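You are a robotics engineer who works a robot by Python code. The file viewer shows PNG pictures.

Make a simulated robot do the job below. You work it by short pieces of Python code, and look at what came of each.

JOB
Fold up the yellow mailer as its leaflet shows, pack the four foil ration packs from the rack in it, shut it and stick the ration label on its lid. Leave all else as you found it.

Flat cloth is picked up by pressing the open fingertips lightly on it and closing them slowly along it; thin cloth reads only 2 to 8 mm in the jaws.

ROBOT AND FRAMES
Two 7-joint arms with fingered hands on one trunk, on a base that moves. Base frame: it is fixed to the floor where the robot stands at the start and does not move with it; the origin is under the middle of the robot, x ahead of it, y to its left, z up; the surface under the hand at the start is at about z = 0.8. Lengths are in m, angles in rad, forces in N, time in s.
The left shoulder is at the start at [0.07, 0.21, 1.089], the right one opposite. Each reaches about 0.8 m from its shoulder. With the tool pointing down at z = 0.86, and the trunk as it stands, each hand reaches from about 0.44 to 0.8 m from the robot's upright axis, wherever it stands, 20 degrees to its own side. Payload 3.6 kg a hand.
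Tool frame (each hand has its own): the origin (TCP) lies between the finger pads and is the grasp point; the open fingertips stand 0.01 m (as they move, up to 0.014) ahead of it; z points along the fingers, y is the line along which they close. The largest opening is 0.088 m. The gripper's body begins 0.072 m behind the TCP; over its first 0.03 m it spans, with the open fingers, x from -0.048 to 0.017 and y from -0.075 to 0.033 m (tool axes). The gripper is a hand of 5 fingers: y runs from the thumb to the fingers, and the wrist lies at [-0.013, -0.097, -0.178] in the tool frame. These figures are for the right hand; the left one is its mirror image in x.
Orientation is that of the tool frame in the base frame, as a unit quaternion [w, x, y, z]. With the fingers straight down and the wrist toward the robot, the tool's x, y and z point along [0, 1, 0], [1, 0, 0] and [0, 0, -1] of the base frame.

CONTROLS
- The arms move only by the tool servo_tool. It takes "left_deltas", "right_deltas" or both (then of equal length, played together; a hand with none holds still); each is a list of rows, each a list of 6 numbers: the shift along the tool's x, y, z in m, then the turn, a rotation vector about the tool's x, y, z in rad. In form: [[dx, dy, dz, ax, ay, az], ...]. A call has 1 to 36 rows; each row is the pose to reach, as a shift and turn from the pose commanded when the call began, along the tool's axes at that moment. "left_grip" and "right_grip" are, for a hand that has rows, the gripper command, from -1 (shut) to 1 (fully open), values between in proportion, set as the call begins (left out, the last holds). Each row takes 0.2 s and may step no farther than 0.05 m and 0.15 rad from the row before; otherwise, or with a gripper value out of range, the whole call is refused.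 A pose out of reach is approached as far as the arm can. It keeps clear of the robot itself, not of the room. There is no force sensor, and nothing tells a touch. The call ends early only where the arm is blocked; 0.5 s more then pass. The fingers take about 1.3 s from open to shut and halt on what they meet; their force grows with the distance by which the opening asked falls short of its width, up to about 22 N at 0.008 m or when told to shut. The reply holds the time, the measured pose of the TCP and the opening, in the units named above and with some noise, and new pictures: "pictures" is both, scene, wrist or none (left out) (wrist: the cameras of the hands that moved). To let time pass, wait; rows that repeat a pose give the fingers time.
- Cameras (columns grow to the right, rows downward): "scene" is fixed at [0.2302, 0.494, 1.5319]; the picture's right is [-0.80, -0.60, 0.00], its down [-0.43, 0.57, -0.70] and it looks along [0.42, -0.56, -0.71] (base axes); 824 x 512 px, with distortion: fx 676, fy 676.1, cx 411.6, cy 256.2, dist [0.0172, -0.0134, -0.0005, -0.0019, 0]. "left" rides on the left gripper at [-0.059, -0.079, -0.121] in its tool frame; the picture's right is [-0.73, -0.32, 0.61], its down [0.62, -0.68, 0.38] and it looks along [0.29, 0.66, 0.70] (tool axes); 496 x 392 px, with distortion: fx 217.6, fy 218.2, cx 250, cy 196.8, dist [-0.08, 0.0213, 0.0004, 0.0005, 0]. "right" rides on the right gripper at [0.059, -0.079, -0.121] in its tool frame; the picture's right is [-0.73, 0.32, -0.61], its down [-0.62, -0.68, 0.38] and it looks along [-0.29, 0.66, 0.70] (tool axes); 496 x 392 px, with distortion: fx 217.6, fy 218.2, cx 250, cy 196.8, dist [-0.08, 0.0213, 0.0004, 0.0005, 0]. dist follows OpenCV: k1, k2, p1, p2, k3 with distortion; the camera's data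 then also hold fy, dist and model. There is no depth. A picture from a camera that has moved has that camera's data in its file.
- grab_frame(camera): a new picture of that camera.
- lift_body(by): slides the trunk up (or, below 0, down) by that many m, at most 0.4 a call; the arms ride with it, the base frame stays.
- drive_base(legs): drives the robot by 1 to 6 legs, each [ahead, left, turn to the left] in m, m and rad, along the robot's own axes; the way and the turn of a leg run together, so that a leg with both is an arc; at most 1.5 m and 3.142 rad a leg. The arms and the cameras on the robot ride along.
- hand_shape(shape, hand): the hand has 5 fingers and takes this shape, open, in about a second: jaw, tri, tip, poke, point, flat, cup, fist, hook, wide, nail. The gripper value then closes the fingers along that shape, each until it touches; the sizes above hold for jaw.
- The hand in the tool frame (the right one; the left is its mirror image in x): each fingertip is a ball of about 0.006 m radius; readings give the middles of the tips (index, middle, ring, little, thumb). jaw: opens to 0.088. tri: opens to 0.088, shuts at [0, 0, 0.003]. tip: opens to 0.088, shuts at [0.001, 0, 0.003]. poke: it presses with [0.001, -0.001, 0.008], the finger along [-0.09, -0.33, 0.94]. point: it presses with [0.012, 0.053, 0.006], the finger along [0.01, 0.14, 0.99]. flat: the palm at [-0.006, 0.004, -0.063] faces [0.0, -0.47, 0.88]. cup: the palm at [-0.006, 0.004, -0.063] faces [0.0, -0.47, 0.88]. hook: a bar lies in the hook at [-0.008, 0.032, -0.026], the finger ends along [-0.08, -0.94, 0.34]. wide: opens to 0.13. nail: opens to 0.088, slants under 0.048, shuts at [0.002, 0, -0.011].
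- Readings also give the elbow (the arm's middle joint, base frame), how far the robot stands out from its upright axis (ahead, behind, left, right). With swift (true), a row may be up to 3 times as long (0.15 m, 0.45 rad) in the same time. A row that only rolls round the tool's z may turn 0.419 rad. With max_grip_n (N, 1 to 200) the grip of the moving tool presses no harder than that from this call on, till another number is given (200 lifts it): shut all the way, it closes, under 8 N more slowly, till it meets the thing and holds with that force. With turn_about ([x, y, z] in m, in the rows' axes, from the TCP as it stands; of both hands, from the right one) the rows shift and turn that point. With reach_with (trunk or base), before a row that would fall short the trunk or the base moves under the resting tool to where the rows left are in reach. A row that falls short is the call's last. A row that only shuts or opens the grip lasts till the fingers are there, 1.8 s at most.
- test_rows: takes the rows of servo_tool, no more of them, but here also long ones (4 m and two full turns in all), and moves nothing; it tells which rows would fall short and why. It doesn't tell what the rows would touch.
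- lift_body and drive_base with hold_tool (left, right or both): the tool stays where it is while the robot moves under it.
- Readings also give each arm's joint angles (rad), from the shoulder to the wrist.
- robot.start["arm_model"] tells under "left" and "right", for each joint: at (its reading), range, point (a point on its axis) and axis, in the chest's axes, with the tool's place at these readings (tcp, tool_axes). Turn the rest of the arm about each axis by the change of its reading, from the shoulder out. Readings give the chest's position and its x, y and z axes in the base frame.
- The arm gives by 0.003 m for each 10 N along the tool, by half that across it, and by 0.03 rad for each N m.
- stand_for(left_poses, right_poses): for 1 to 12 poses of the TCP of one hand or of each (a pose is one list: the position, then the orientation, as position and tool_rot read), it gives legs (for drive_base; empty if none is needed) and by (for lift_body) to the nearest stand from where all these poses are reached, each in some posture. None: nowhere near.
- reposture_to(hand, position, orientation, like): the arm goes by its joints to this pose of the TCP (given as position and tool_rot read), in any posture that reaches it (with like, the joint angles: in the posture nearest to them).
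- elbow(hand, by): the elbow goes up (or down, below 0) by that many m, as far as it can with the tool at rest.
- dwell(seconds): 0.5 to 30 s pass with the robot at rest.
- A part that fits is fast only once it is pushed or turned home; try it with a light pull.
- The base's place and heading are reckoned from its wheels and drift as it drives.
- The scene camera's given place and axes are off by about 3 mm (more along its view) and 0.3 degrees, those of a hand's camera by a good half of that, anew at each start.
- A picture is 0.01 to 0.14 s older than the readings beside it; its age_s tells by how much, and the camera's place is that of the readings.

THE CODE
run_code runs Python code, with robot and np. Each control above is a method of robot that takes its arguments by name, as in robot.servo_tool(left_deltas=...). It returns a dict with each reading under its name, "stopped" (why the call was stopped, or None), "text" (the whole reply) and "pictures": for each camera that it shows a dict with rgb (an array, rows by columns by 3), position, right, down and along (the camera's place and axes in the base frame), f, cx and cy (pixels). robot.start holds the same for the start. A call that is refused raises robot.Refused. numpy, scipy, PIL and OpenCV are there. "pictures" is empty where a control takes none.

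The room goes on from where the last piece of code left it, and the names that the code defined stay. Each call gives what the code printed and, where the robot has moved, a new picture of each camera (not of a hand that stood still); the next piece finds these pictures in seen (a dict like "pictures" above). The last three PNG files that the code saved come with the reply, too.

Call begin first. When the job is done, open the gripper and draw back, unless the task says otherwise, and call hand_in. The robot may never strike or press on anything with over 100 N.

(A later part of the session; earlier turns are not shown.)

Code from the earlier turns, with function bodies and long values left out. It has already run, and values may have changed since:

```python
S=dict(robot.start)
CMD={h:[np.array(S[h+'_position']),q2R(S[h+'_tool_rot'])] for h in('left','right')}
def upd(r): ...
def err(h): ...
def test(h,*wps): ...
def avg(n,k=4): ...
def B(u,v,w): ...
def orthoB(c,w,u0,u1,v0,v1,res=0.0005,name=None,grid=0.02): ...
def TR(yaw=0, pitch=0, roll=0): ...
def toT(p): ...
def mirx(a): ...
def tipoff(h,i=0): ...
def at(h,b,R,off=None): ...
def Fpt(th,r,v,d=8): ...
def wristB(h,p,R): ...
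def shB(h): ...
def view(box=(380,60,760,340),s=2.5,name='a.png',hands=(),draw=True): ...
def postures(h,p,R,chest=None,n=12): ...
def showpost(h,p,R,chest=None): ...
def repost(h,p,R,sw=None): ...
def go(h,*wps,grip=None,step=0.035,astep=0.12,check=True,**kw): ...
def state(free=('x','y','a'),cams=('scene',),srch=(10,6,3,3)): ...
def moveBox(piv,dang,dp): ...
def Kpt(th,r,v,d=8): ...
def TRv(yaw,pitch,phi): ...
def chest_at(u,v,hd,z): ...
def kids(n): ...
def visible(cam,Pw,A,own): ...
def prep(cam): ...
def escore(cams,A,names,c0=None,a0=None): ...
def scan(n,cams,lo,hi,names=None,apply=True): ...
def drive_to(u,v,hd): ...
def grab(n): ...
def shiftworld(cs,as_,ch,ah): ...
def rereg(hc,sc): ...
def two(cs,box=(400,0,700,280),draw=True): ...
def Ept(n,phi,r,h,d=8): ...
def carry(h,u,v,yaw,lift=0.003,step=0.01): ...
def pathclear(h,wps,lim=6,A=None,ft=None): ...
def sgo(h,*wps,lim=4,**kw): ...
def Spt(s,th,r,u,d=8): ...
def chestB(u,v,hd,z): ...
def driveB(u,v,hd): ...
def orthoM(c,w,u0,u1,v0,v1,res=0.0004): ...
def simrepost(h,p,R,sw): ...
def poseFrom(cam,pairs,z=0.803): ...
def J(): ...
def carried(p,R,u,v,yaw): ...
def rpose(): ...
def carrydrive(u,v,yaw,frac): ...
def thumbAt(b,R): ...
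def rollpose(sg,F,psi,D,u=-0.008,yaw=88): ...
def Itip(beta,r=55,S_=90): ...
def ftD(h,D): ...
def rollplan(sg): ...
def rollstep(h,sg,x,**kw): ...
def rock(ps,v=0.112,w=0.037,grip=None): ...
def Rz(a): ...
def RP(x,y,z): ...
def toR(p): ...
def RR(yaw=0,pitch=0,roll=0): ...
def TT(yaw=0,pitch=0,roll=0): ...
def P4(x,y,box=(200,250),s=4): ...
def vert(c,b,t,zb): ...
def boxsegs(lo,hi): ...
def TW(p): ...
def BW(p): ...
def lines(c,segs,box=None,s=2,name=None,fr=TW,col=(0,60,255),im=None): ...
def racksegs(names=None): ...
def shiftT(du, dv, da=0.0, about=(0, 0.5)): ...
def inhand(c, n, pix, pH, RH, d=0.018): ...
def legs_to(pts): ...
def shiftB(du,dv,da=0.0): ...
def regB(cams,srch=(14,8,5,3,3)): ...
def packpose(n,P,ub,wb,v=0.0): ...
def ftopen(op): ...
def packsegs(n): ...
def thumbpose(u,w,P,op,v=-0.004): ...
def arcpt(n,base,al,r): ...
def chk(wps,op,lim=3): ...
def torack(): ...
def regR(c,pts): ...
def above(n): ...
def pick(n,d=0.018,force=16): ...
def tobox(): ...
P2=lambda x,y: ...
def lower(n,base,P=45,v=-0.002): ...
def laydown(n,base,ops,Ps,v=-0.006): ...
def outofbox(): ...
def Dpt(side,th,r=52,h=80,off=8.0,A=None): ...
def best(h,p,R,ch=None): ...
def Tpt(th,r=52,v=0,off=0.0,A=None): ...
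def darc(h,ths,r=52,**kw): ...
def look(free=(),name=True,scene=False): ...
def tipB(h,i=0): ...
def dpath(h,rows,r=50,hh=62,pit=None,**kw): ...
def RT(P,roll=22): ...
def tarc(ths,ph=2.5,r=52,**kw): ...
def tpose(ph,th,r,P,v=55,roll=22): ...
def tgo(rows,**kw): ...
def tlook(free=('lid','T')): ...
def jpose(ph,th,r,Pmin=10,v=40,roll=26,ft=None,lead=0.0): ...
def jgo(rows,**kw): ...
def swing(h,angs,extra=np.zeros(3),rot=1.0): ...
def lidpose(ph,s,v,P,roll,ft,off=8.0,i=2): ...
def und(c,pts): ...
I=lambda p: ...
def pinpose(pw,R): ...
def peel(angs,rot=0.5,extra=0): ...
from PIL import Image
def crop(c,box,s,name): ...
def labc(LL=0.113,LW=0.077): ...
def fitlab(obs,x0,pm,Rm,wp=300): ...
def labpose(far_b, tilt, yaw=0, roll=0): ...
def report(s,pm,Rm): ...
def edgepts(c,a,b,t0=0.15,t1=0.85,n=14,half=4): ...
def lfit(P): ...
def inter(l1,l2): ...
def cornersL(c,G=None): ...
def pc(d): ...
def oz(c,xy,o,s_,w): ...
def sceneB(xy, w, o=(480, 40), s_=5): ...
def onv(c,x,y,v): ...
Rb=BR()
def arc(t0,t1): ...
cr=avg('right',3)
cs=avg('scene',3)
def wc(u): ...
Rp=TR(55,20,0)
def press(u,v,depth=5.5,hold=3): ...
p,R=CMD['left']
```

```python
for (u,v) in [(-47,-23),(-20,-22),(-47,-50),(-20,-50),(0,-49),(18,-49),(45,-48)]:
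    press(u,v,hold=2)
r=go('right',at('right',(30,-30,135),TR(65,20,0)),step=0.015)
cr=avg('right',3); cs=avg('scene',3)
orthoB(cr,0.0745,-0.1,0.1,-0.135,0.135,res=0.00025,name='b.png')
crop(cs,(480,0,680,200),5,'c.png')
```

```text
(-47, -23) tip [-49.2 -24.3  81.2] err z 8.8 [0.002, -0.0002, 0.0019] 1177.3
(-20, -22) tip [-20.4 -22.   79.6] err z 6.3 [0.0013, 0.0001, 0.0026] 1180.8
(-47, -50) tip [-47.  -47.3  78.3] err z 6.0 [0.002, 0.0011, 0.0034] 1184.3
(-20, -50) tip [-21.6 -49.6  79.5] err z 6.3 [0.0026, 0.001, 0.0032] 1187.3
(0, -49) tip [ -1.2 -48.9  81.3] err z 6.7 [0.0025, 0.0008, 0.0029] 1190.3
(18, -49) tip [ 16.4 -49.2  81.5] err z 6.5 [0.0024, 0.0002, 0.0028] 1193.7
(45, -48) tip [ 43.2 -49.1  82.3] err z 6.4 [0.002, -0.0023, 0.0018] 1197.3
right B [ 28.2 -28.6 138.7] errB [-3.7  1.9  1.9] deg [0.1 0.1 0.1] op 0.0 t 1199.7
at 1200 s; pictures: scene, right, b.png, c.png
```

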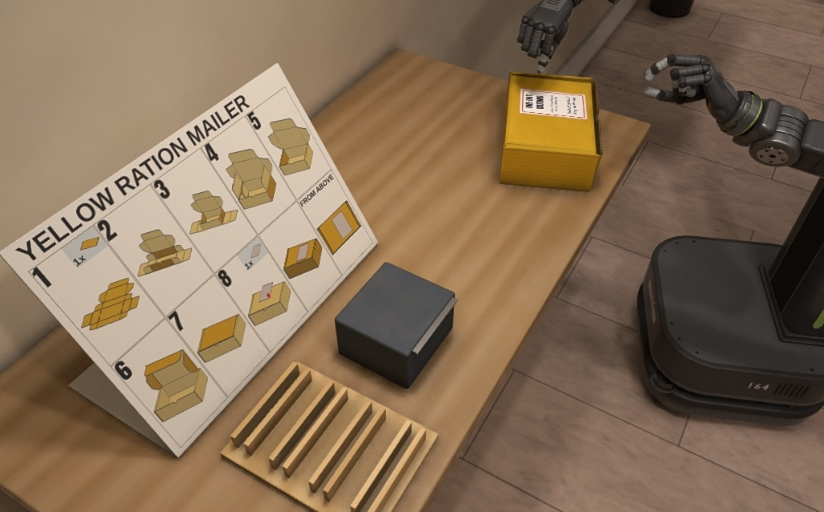

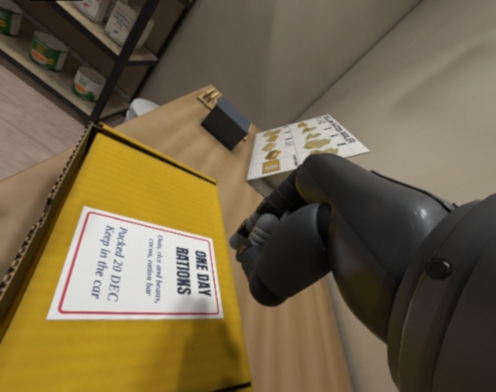

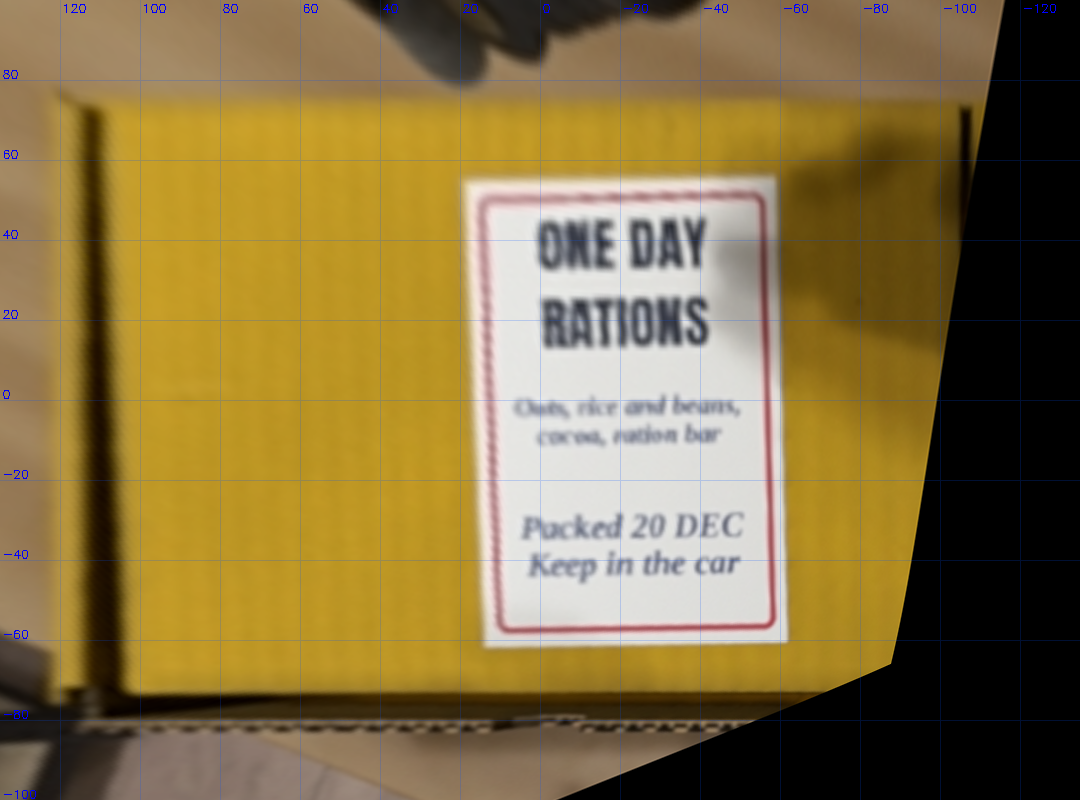

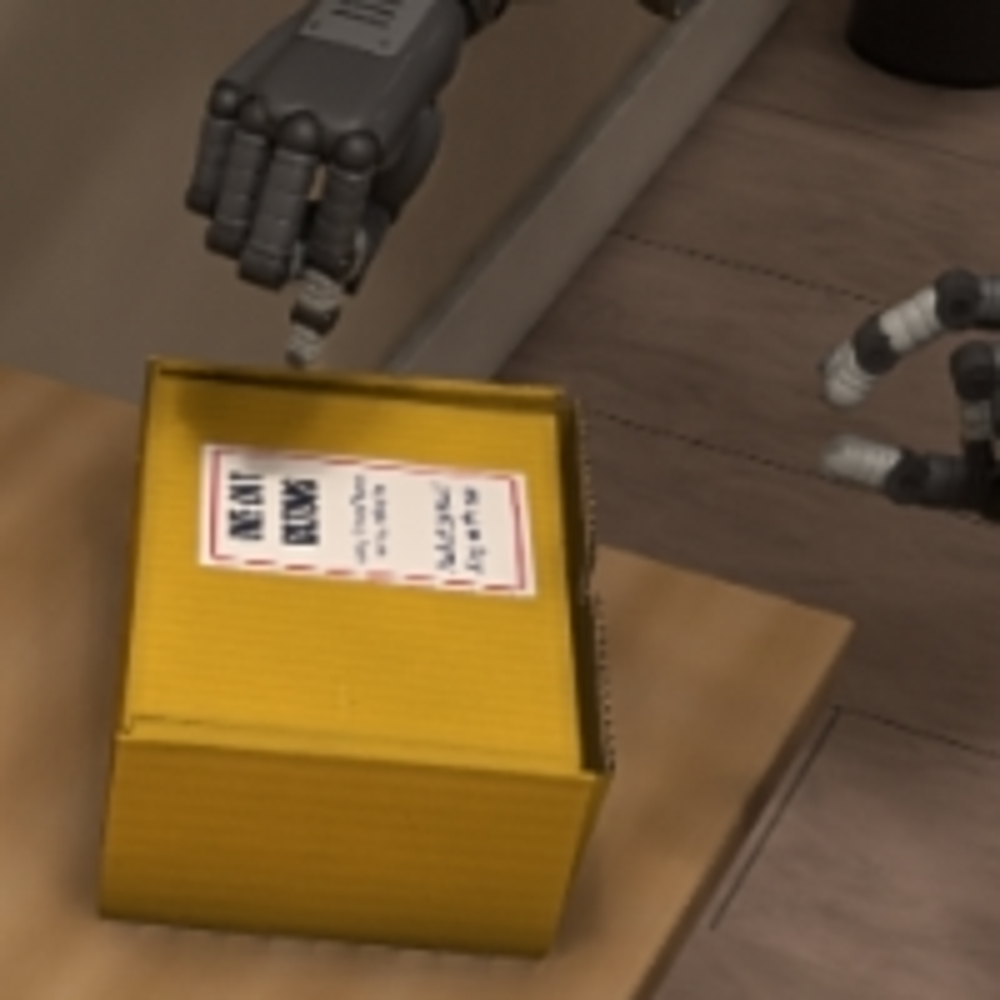

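```python
J()
p,R=CMD['left']
RLf=TR(0,60,0)
w1=(B(-0.14,0.06,0.15),TR(0,68,0)); w2=(B(-0.125,0.03,0.085),RLf); w3=(B(-0.105,0.03,0.06),RLf)
print(test('left',w1,w2,w3,(B(-0.085,0.03,0.06),RLf)))
showpost('left',*w3)
for w in (w2,w3):
    print('cam',np.round(toT(w[0]+w[1]@np.array([-0.059,-0.079,-0.121])),3),'wrist',np.round(toT(w[0]+w[1]@np.array([0.013,-0.097,-0.178])),3))
```

```text
qL [-0.517, 0.583, 0.143, 2.236, -2.124, -0.353, 2.503] qR [1.73, -0.063, -2.279, 1.063, 0.183, 0.199, 1.82]
every row is in reach
left fingertips at the last pose, as now bent (base frame): [[0.556, -0.482, 0.869], [0.549, -0.469, 0.868], [0.497, -0.481, 0.877], [0.487, -0.475, 0.88], [0.541, -0.481, 0.848]]
left [(20, 0.5, 4), (40, 0.5, 4), (60, 0.5, 4), (80, 0.32, 6), (100, 0.04, 6), (120, -0.23, 6), (140, -0.46, 6)]
cam [-0.212 -0.262  0.077] wrist [-0.293 -0.218  0.09 ]
cam [-0.193 -0.255  0.052] wrist [-0.274 -0.21   0.065]
at 1200 s; pictures: scene
```

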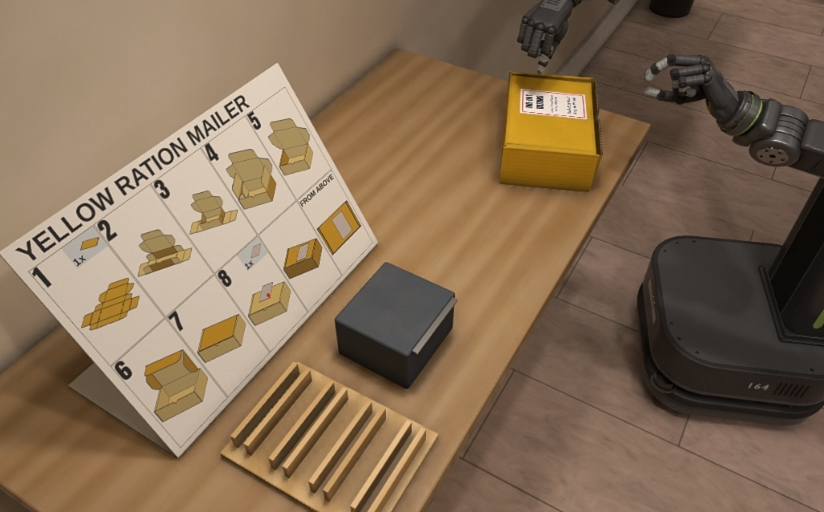

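```python
r=go('left',w1,w2,w3,grip=-1,max_grip_n=6,step=0.015,astep=0.05)
J()
Rp=TR(60,20,0)
go('right',at('right',(62,30,100),Rp),step=0.015)
go('right',at('right',(62,30,78),Rp),step=0.004)
print(tipB('right'),[np.round(tipB('left',i),1) for i in (0,1,4)])
cr=avg('right',3); cs=avg('scene',3)
crop(cr,(0,60,330,392),3,'a.png')
crop(cs,(480,0,680,200),5,'c.png')
```

```text
left B [-104.1   30.9   59.7] errB [ 0.9  0.9 -0.3] deg [-0.2  0.   0. ] op 0.0 t 1203.4
qL [-0.407, 0.188, -0.035, 2.021, -2.072, -0.15, 2.225] qR [1.728, -0.061, -2.276, 1.063, 0.183, 0.199, 1.819]
right B [ 62.9  31.1 103.4] errB [-0.9  1.7  1.6] deg [0.  0.2 0.4] op 0.0 t 1205.1
TEST right hand would fall short: row 1 (row 1: joint 2 at its end (1 is at the shoulder); short by 0.02 m and 0.0 rad; the last pose is in reach with the trunk moved by -0.05 m; with reach_with the robot looks for a place from which the rows are in reach)
right fingertips at the last pose, as now bent (base frame): [[0.672, -0.41, 0
Traceback (most recent call last):
  File "code238", line 5, in <module>
    go('right',at('right',(62,30,78),Rp),step=0.004)
    ~~^^^^^^^^^^^^^^^^^^^^^^^^^^^^^^^^^^^^^^^^^^^^^^
  File "code27", line 26, in go
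    if not t.startswith('every row'): print('TEST',t[:330]); raise Short()
                                                             ^^^^^^^^^^^^^
Short
at 1205 s; pictures: scene, right, left
```

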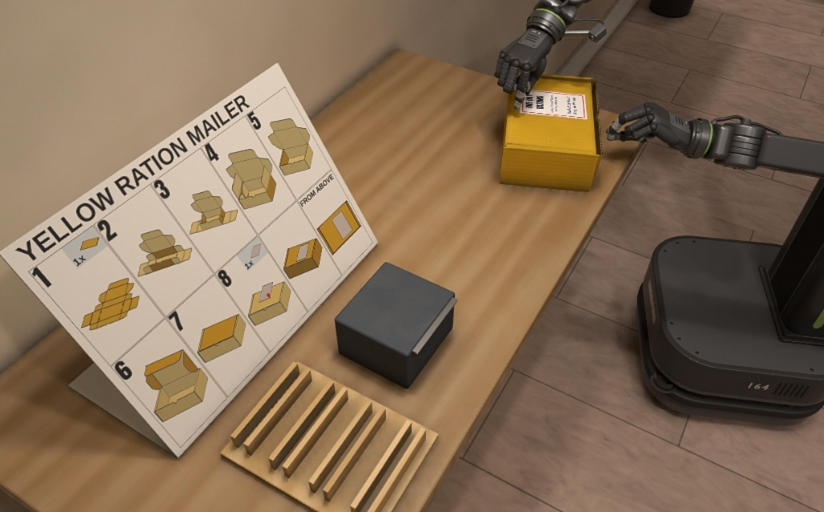

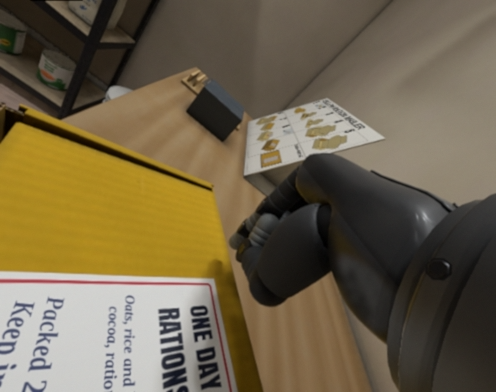

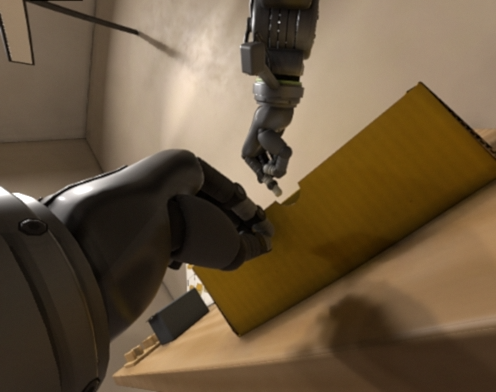

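```python
Rp=TR(55,20,0)
go('right',at('right',(10,28,98),Rp),step=0.015)
go('right',at('right',(10,28,wc(10)-4.5),Rp),step=0.004)
print(tipB('right'),[np.round(tipB('left',i),1) for i in (0,1,4)])
J()
cr0=avg('right',3); cs0=avg('scene',3); cl0=avg('left',3)
crop(cr0,(0,60,330,392),3,'a.png')
crop(cs0,(480,0,680,200),5,'c.png')
```

```text
right B [ 10.3  27.5 104.1] errB [-1.5  0.2  4.3] deg [0.3 0.1 0.1] op 0.0 t 1206.5
right B [ 9.2 28.4 83.4] errB [-2.6  1.2  5.4] deg [ 0.3 -0.1  0.2] op 0.0 t 1208.2
[ 8.2724 30.5938 81.7318] [array([-100.7,   23.6,   60.5]), array([-100.9,   38.7,   60.1]), array([-104. ,   31.7,   56.2])]
qL [-0.405, 0.19, -0.037, 2.019, -2.068, -0.154, 2.222] qR [1.634, -0.271, -2.377, 0.979, -0.065, -0.066, 2.264]
at 1208 s; pictures: scene, right, a.png, c.png
```

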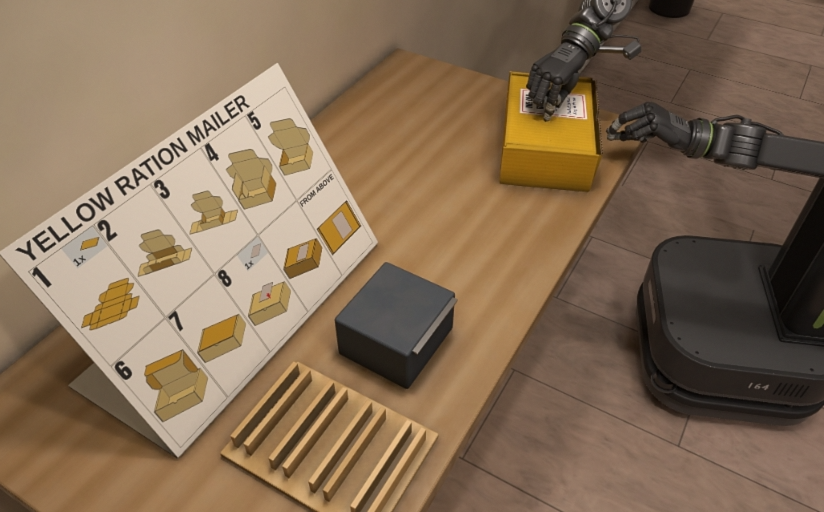

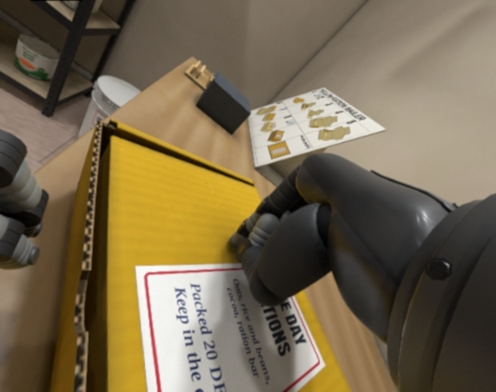

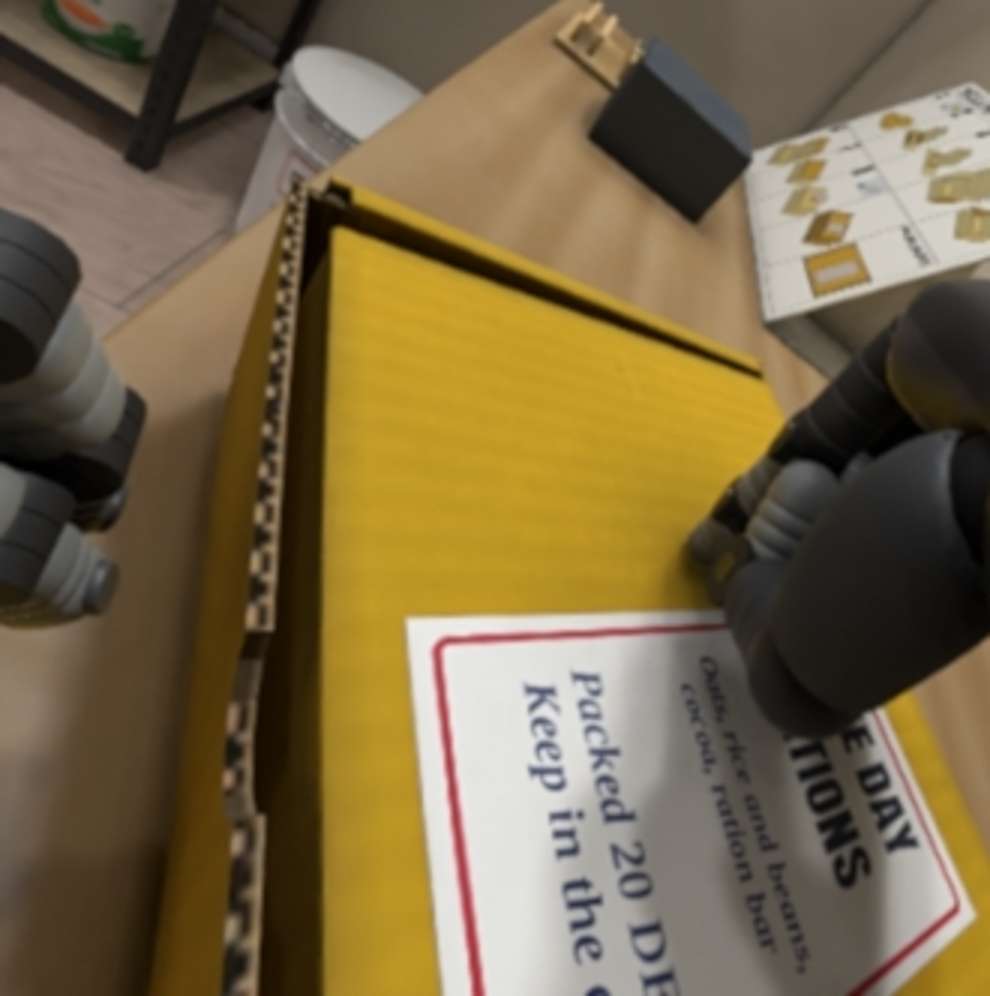

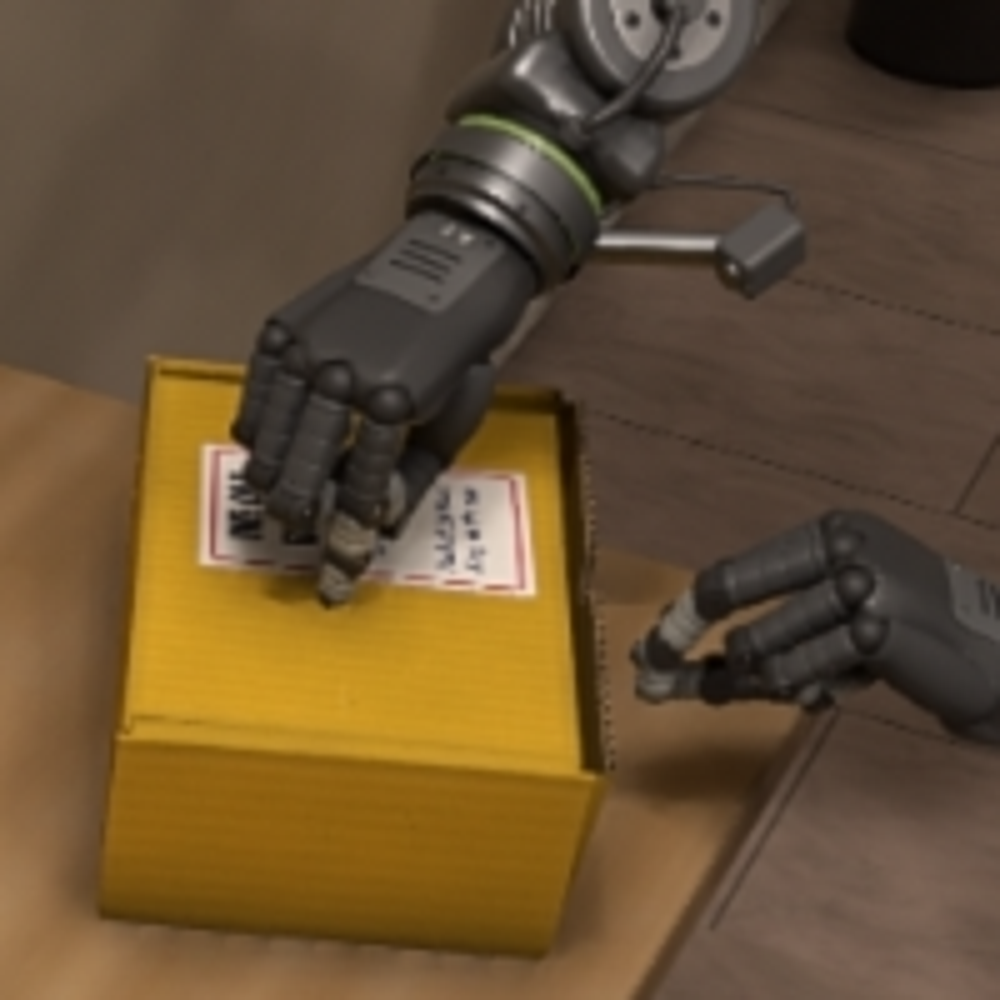

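```python
go('right',at('right',(10,28,wc(10)-7.5),Rp),step=0.004)
ims=[]
for u in (-0.092,-0.088,-0.085):
    go('left',(B(u,0.03,0.06),RLf),step=0.003)
    print([np.round(tipB('left',i),1) for i in (0,1)])
    c=grab('right'); ims.append(np.asarray(c['rgb'])[90:392,0:180])
ims=[np.asarray(cr0['rgb']).astype(np.uint8)[90:392,0:180]]+ims
im=Image.fromarray(np.hstack(ims).astype(np.uint8)); im.resize((im.width*2,im.height*2),Image.BICUBIC).save('a.png')
cs=avg('scene',3); crop(cs,(480,0,680,200),5,'c.png')
```

```text
right B [ 8.6 26.2 82.4] errB [-2.3  0.4  7.5] deg [0.5 0.  0.3] op 0.0 t 1208.8
left B [-92.   31.4  60.7] errB [0.  1.4 0.7] deg [-0.2 -0.2  0.1] op 0.0 t 1210.7
[array([-88.1,  24. ,  61.3]), array([-88.3,  39.1,  60.8])]
left B [-88.8  31.3  60.2] errB [-0.8  1.3  0.2] deg [-0.1 -0.1  0.2] op 0.0 t 1211.6
[array([-84.9,  23.9,  60.8]), array([-85.8,  39.7,  59.5])]
left B [-85.6  30.5  58.7] errB [-0.6  0.5 -1.3] deg [-0.2 -0.1 -0.1] op 0.0 t 1212.4
[array([-81.6,  24.6,  60.5]), array([-82.5,  38.9,  58. ])]
at 1212 s; pictures: scene, left, a.png, c.png
```

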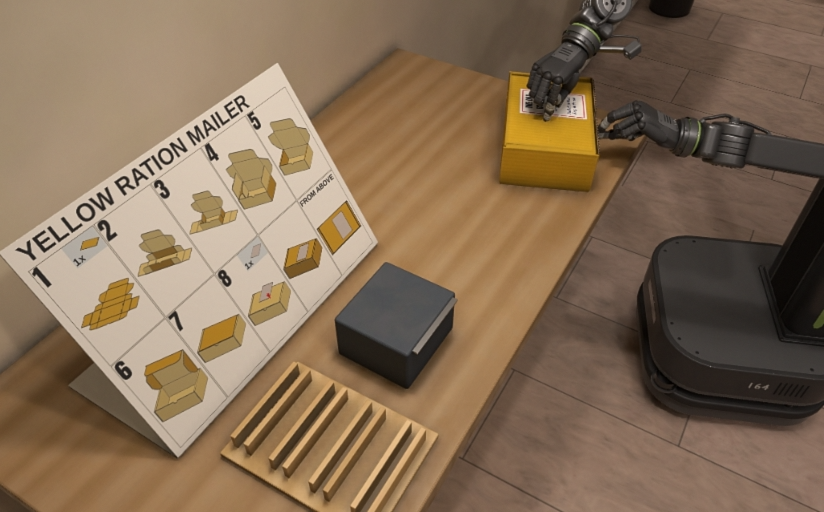

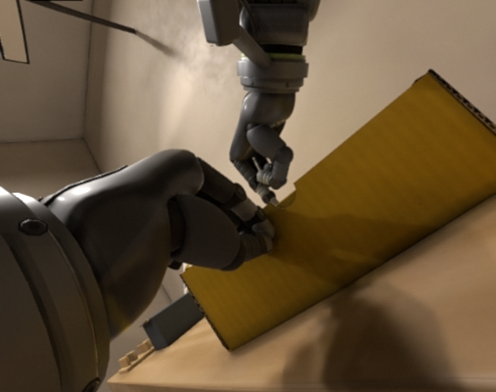

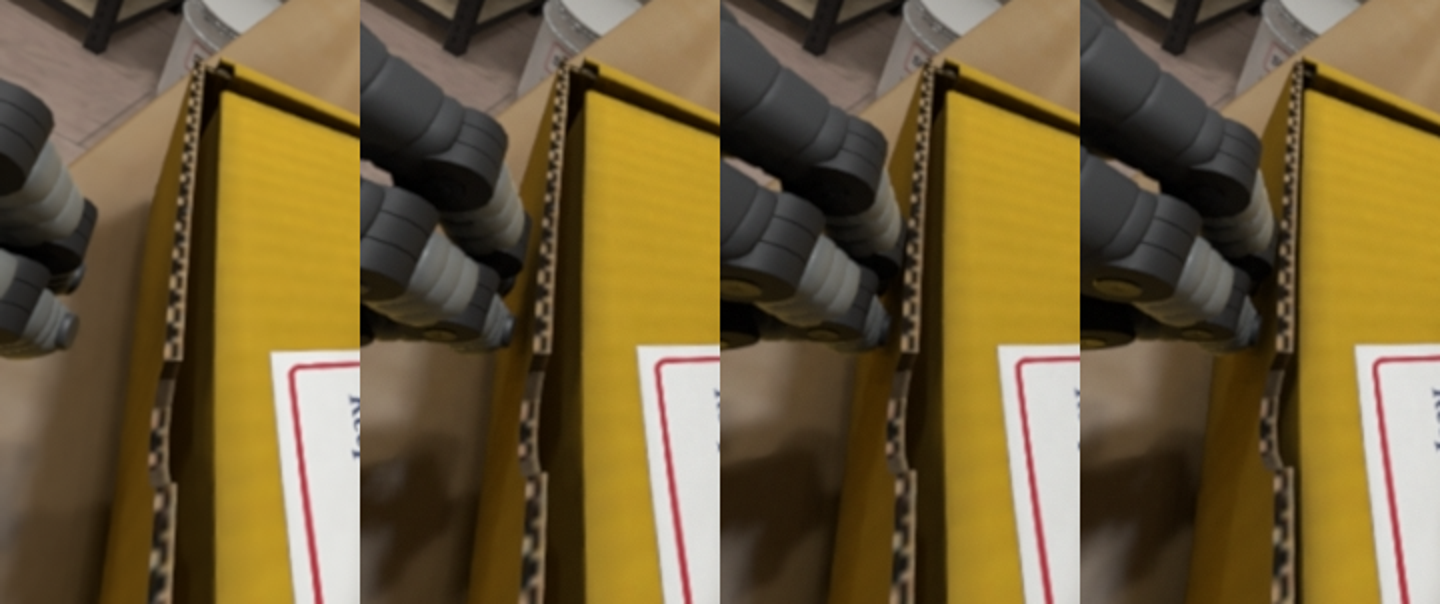

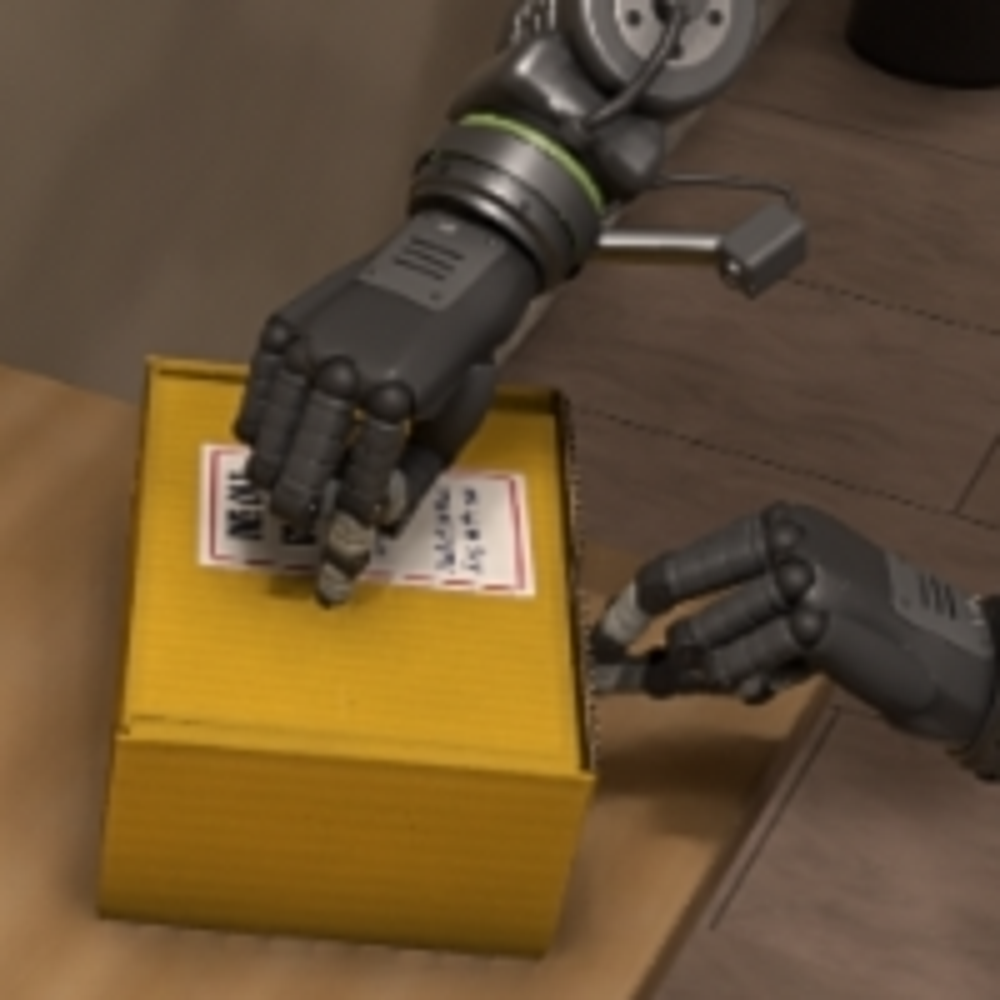

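```python
ims=[]
go('left',(B(-0.083,0.03,0.06),RLf),step=0.002)
print([np.round(tipB('left',i),1) for i in (0,1)])
upd(robot.dwell(seconds=2))
c=grab('right'); ims.append(np.asarray(c['rgb'])[90:392,0:180])
for u in (-0.088,-0.1):
    go('left',(B(u,0.03,0.06),RLf),step=0.002)
    c=grab('right'); ims.append(np.asarray(c['rgb'])[90:392,0:180])
upd(robot.dwell(seconds=3))
c=grab('right'); ims.append(np.asarray(c['rgb'])[90:392,0:180])
im=Image.fromarray(np.hstack(ims).astype(np.uint8)); im.resize((im.width*2,im.height*2),Image.BICUBIC).save('a.png')
cs=avg('scene',3); crop(cs,(480,0,680,200),5,'c.png')
```

```text
left B [-82.9  30.2  60.8] errB [0.1 0.2 0.8] deg [-0.2 -0.1 -0.1] op 0.0 t 1213.1
[array([-80.9,  23.8,  61.6]), array([-79.8,  38.6,  60.1])]
left B [-85.8  31.6  59.4] errB [ 2.2  1.6 -0.6] deg [-0.2 -0.2  0.1] op 0.0 t 1216.2
left B [-99.7  29.7  58.9] errB [ 0.3 -0.3 -1.1] deg [-0.1 -0.1  0.1] op 0.0 t 1218.1
at 1221 s; pictures: scene, left, a.png, c.png
```

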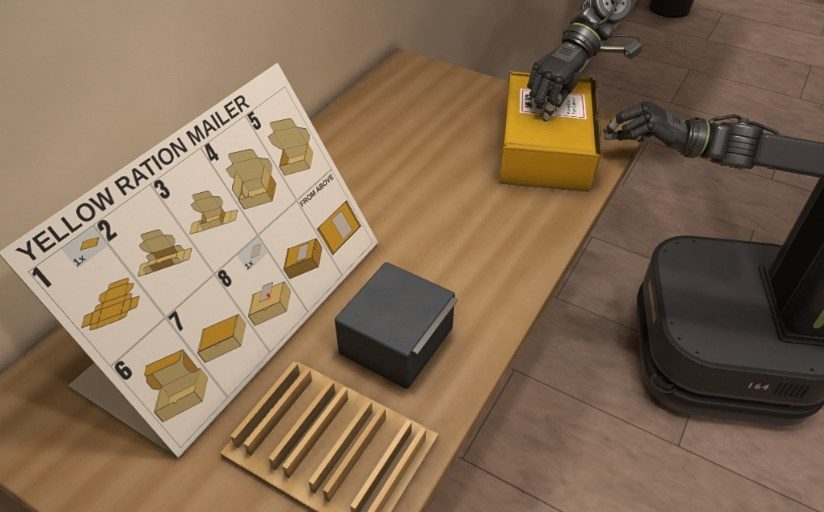

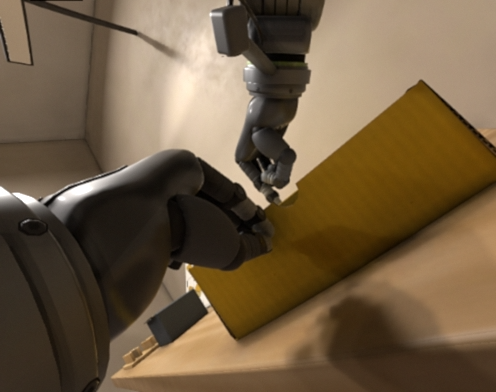

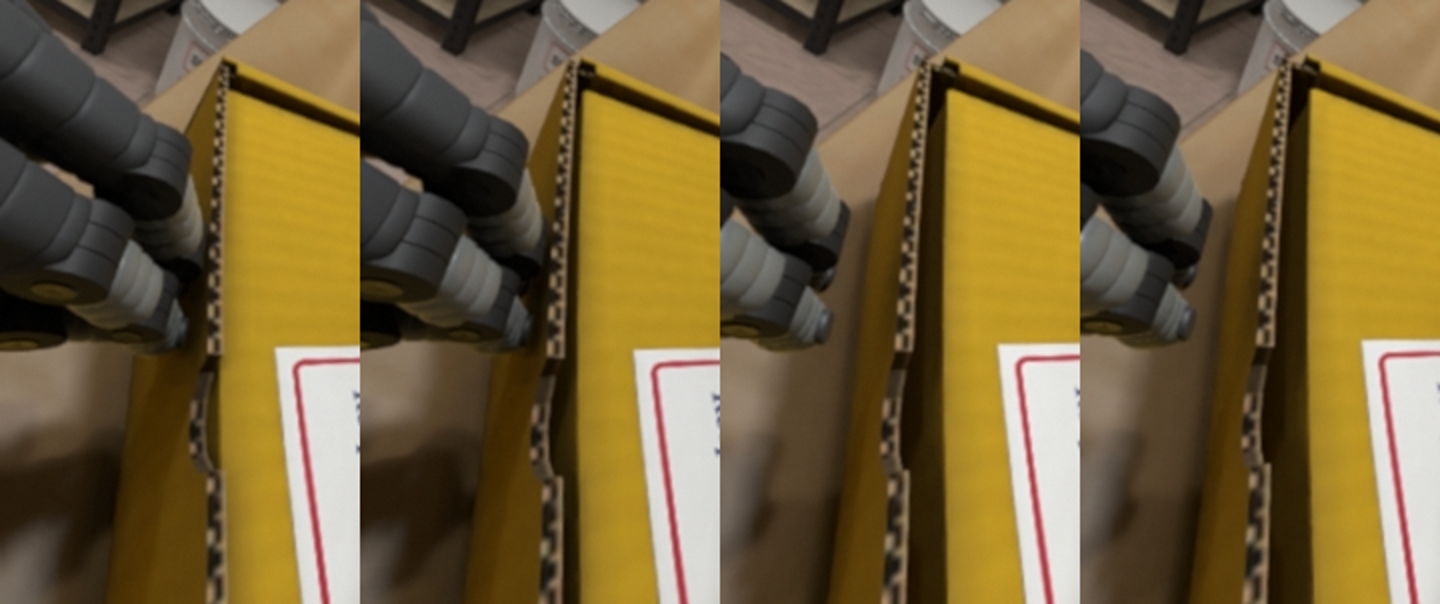

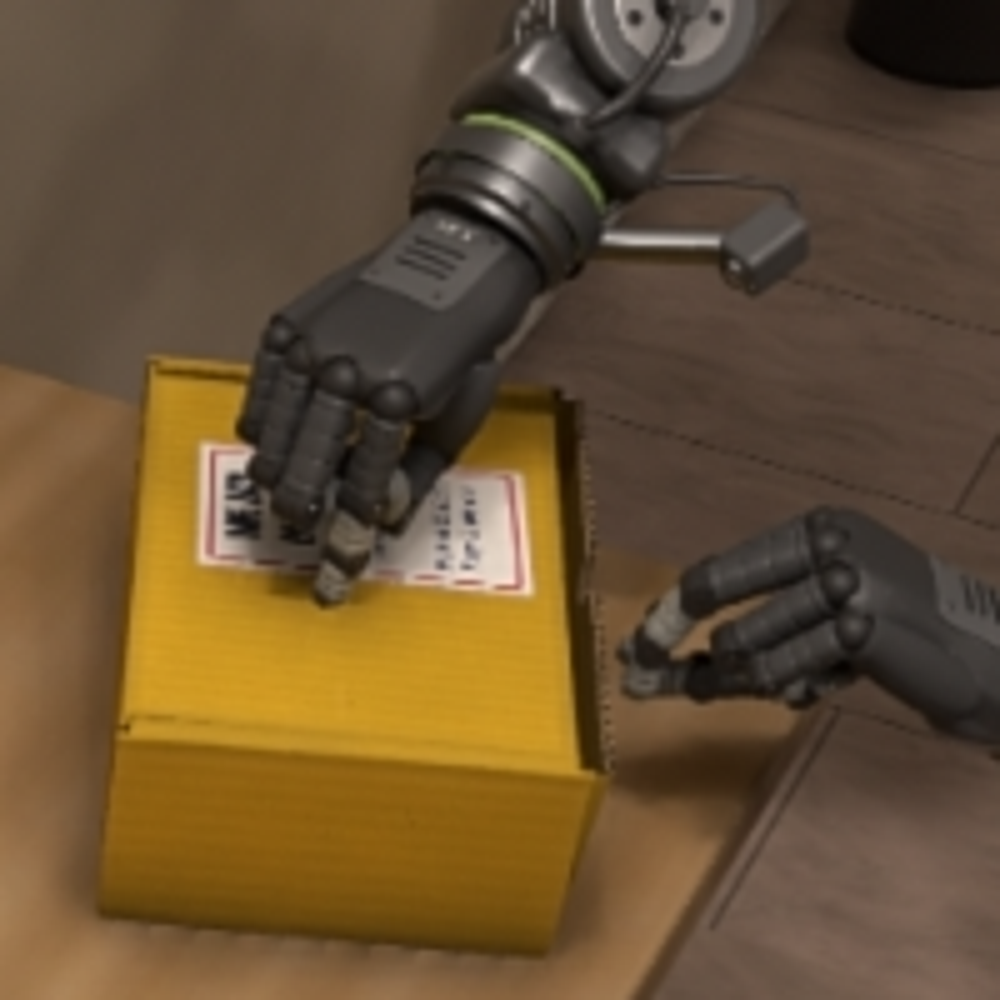

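```python
go('right',at('right',(10,28,95),Rp),at('right',(0,-21,95),Rp),step=0.01)
go('left',(B(-0.0855,0.03,0.06),RLf),step=0.003)
go('right',at('right',(0,-21,wc(0)-3.5),Rp),step=0.004)
print(tipB('right'))
ims=[np.asarray(avg('right',2)['rgb'])[90:392,60:330]]
for u in (-5,-10,-15):
    go('right',at('right',(u,-21,wc(u)-3.5),Rp),step=0.002)
    print(tipB('right'),S['right_fingertips'][0])
    ims.append(np.asarray(avg('right',2)['rgb'])[90:392,60:330])
im=Image.fromarray(np.vstack([np.hstack(ims[:2]),np.hstack(ims[2:])]).astype(np.uint8)); im.resize((im.width*2,im.height*2),Image.BICUBIC).save('a.png')
cs=avg('scene',3); crop(cs,(480,0,680,200),5,'c.png')
```

```text
right B [ -3.8 -23.1  99.9] errB [-2.6  1.7  2.4] deg [ 0.3 -0.   0.1] op 0.0 t 1223.4
left B [-84.3  30.3  60.4] errB [1.2 0.3 0.4] deg [-0.2 -0.1 -0.1] op 0.0 t 1224.8
right B [ -1.6 -24.5  82.6] errB [-1.7 -0.6  4.1] deg [ 0.4 -0.1  0.2] op 0.0 t 1226.4
[ -1.7172 -21.5804  80.9085]
right B [ -6.3 -23.6  83.6] errB [-1.4  0.4  5.3] deg [ 0.4 -0.   0.1] op 0.0 t 1227.4
[ -6.4244 -20.6242  81.9091] [0.0018, 0.0016, 0.0024]
right B [-10.3 -23.4  81.7] errB [-0.4  0.6  3.7] deg [ 0.4 -0.   0.1] op 0.0 t 1228.4
[-10.3997 -20.4081  80.0091] [0.0018, 0.0016, 0.0024]
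right B [-14.6 -23.2  82.5] errB [0.3 0.8 4.7] deg [ 0.4 -0.  -0. ] op 0.0 t 1229.3
[-14.1322 -20.0705  80.9839] [0.0014, 0.0021, 0.0024]
at 1229 s; pictures: scene, right, left, a.png, c.png
```

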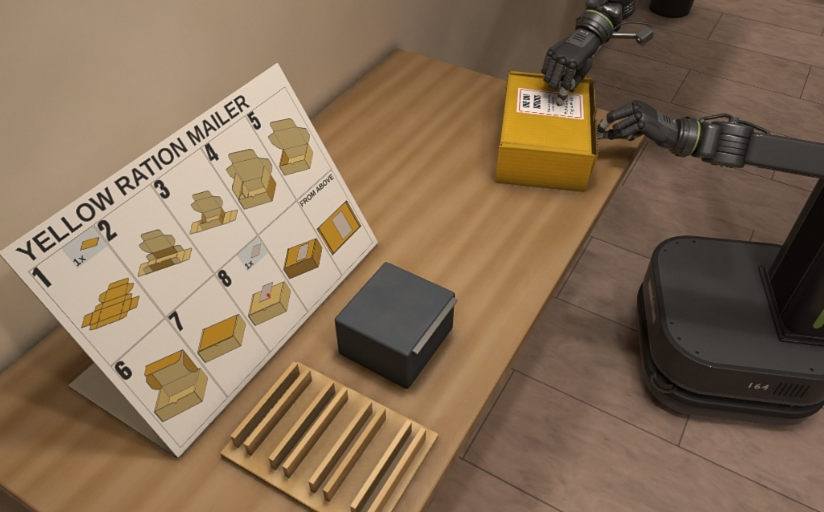

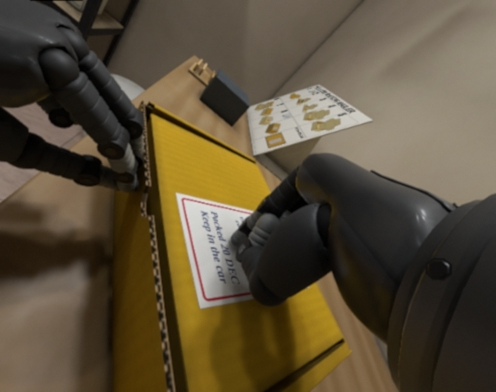

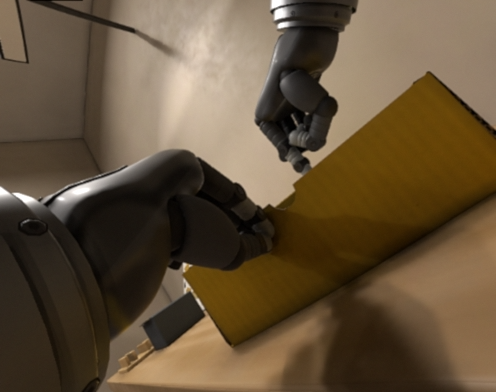

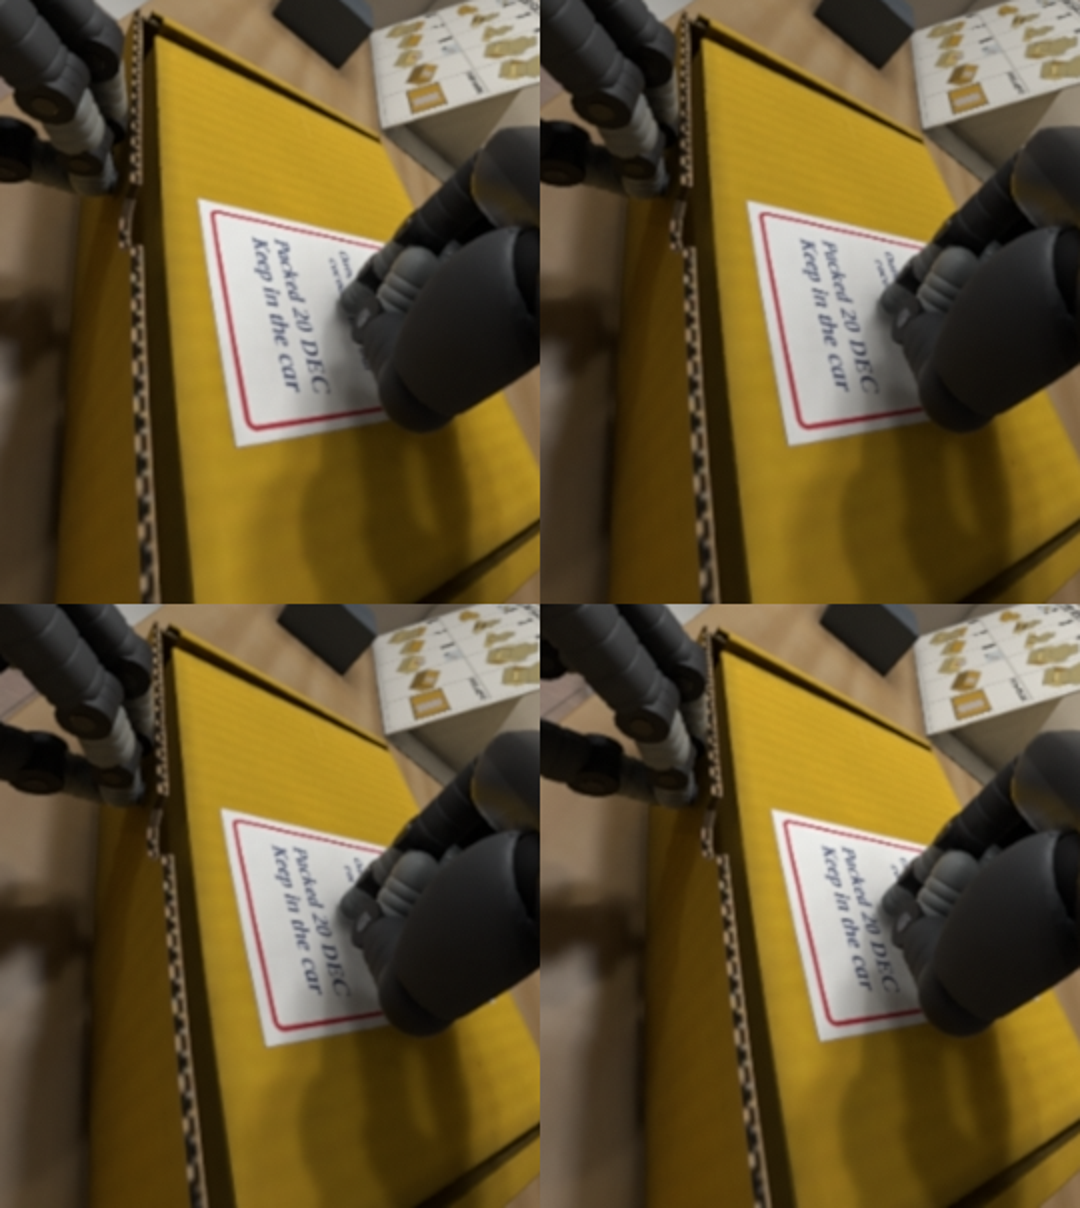

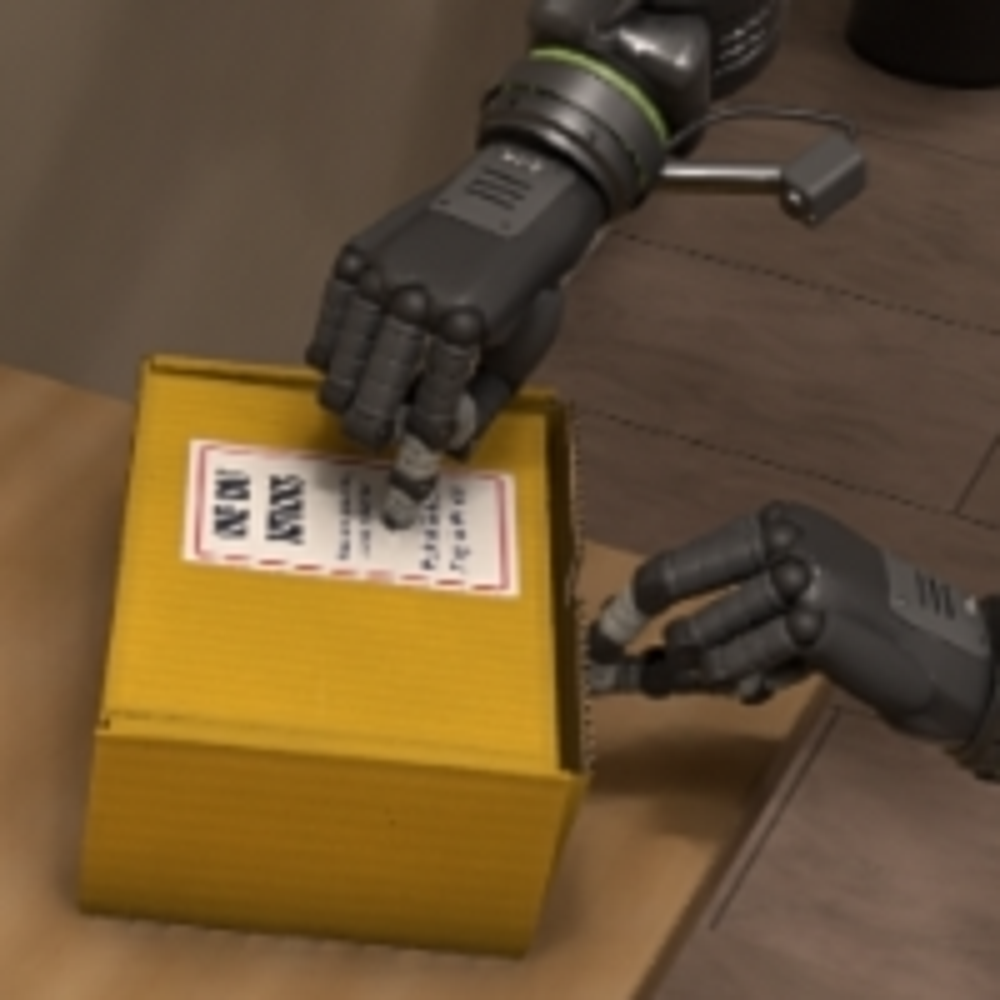

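```python
go('right',at('right',(-15,-21,92),Rp),at('right',(5,-10,92),Rp),step=0.01)
go('right',at('right',(5,-10,wc(0)-7),Rp),step=0.004)
print(tipB('right'))
ims=[np.asarray(avg('right',2)['rgb'])[90:392,60:330]]
for u in (0,-5,-10):
    go('right',at('right',(u,-10,wc(u)-7),Rp),step=0.002)
    print(tipB('right'),S['right_fingertips'][0])
    ims.append(np.asarray(avg('right',2)['rgb'])[90:392,60:330])
im=Image.fromarray(np.vstack([np.hstack(ims[:2]),np.hstack(ims[2:])]).astype(np.uint8)); im.resize((im.width*2,im.height*2),Image.BICUBIC).save('a.png')
cs=avg('scene',3); crop(cs,(480,0,680,200),5,'c.png')
```

```text
right B [  2.2 -11.9  97.1] errB [-2.4  1.2  3.6] deg [0.2 0.1 0.2] op 0.0 t 1230.8
right B [  2.7 -10.7  83.3] errB [-3.4  1.   7.7] deg [ 0.5 -0.1  0.2] op 0.0 t 1232.3
[ 1.1543 -8.9193 81.4856]
right B [  1.5 -13.7  83.4] errB [-0.1 -1.9  8.3] deg [ 0.5 -0.2  0.1] op 0.0 t 1233.4
[ 2.3303 -9.9726 81.4078] [0.0014, 0.0026, 0.0031]
right B [ -6.2 -12.1  83. ] errB [-0.4  1.6  7.9] deg [ 0.5 -0.2  0.1] op 0.0 t 1234.8
[-4.2466 -7.7096 80.2946] [0.0009, 0.0035, 0.0042]
right B [-13.1 -14.   82.9] errB [-1.1  0.4  7.3] deg [0.6 0.1 0.1] op 0.0 t 1236.2
[-18.3141 -14.2     80.5461] [0.0042, -0.0038, 0.0011]
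at 1236 s; pictures: scene, right, a.png, c.png
```

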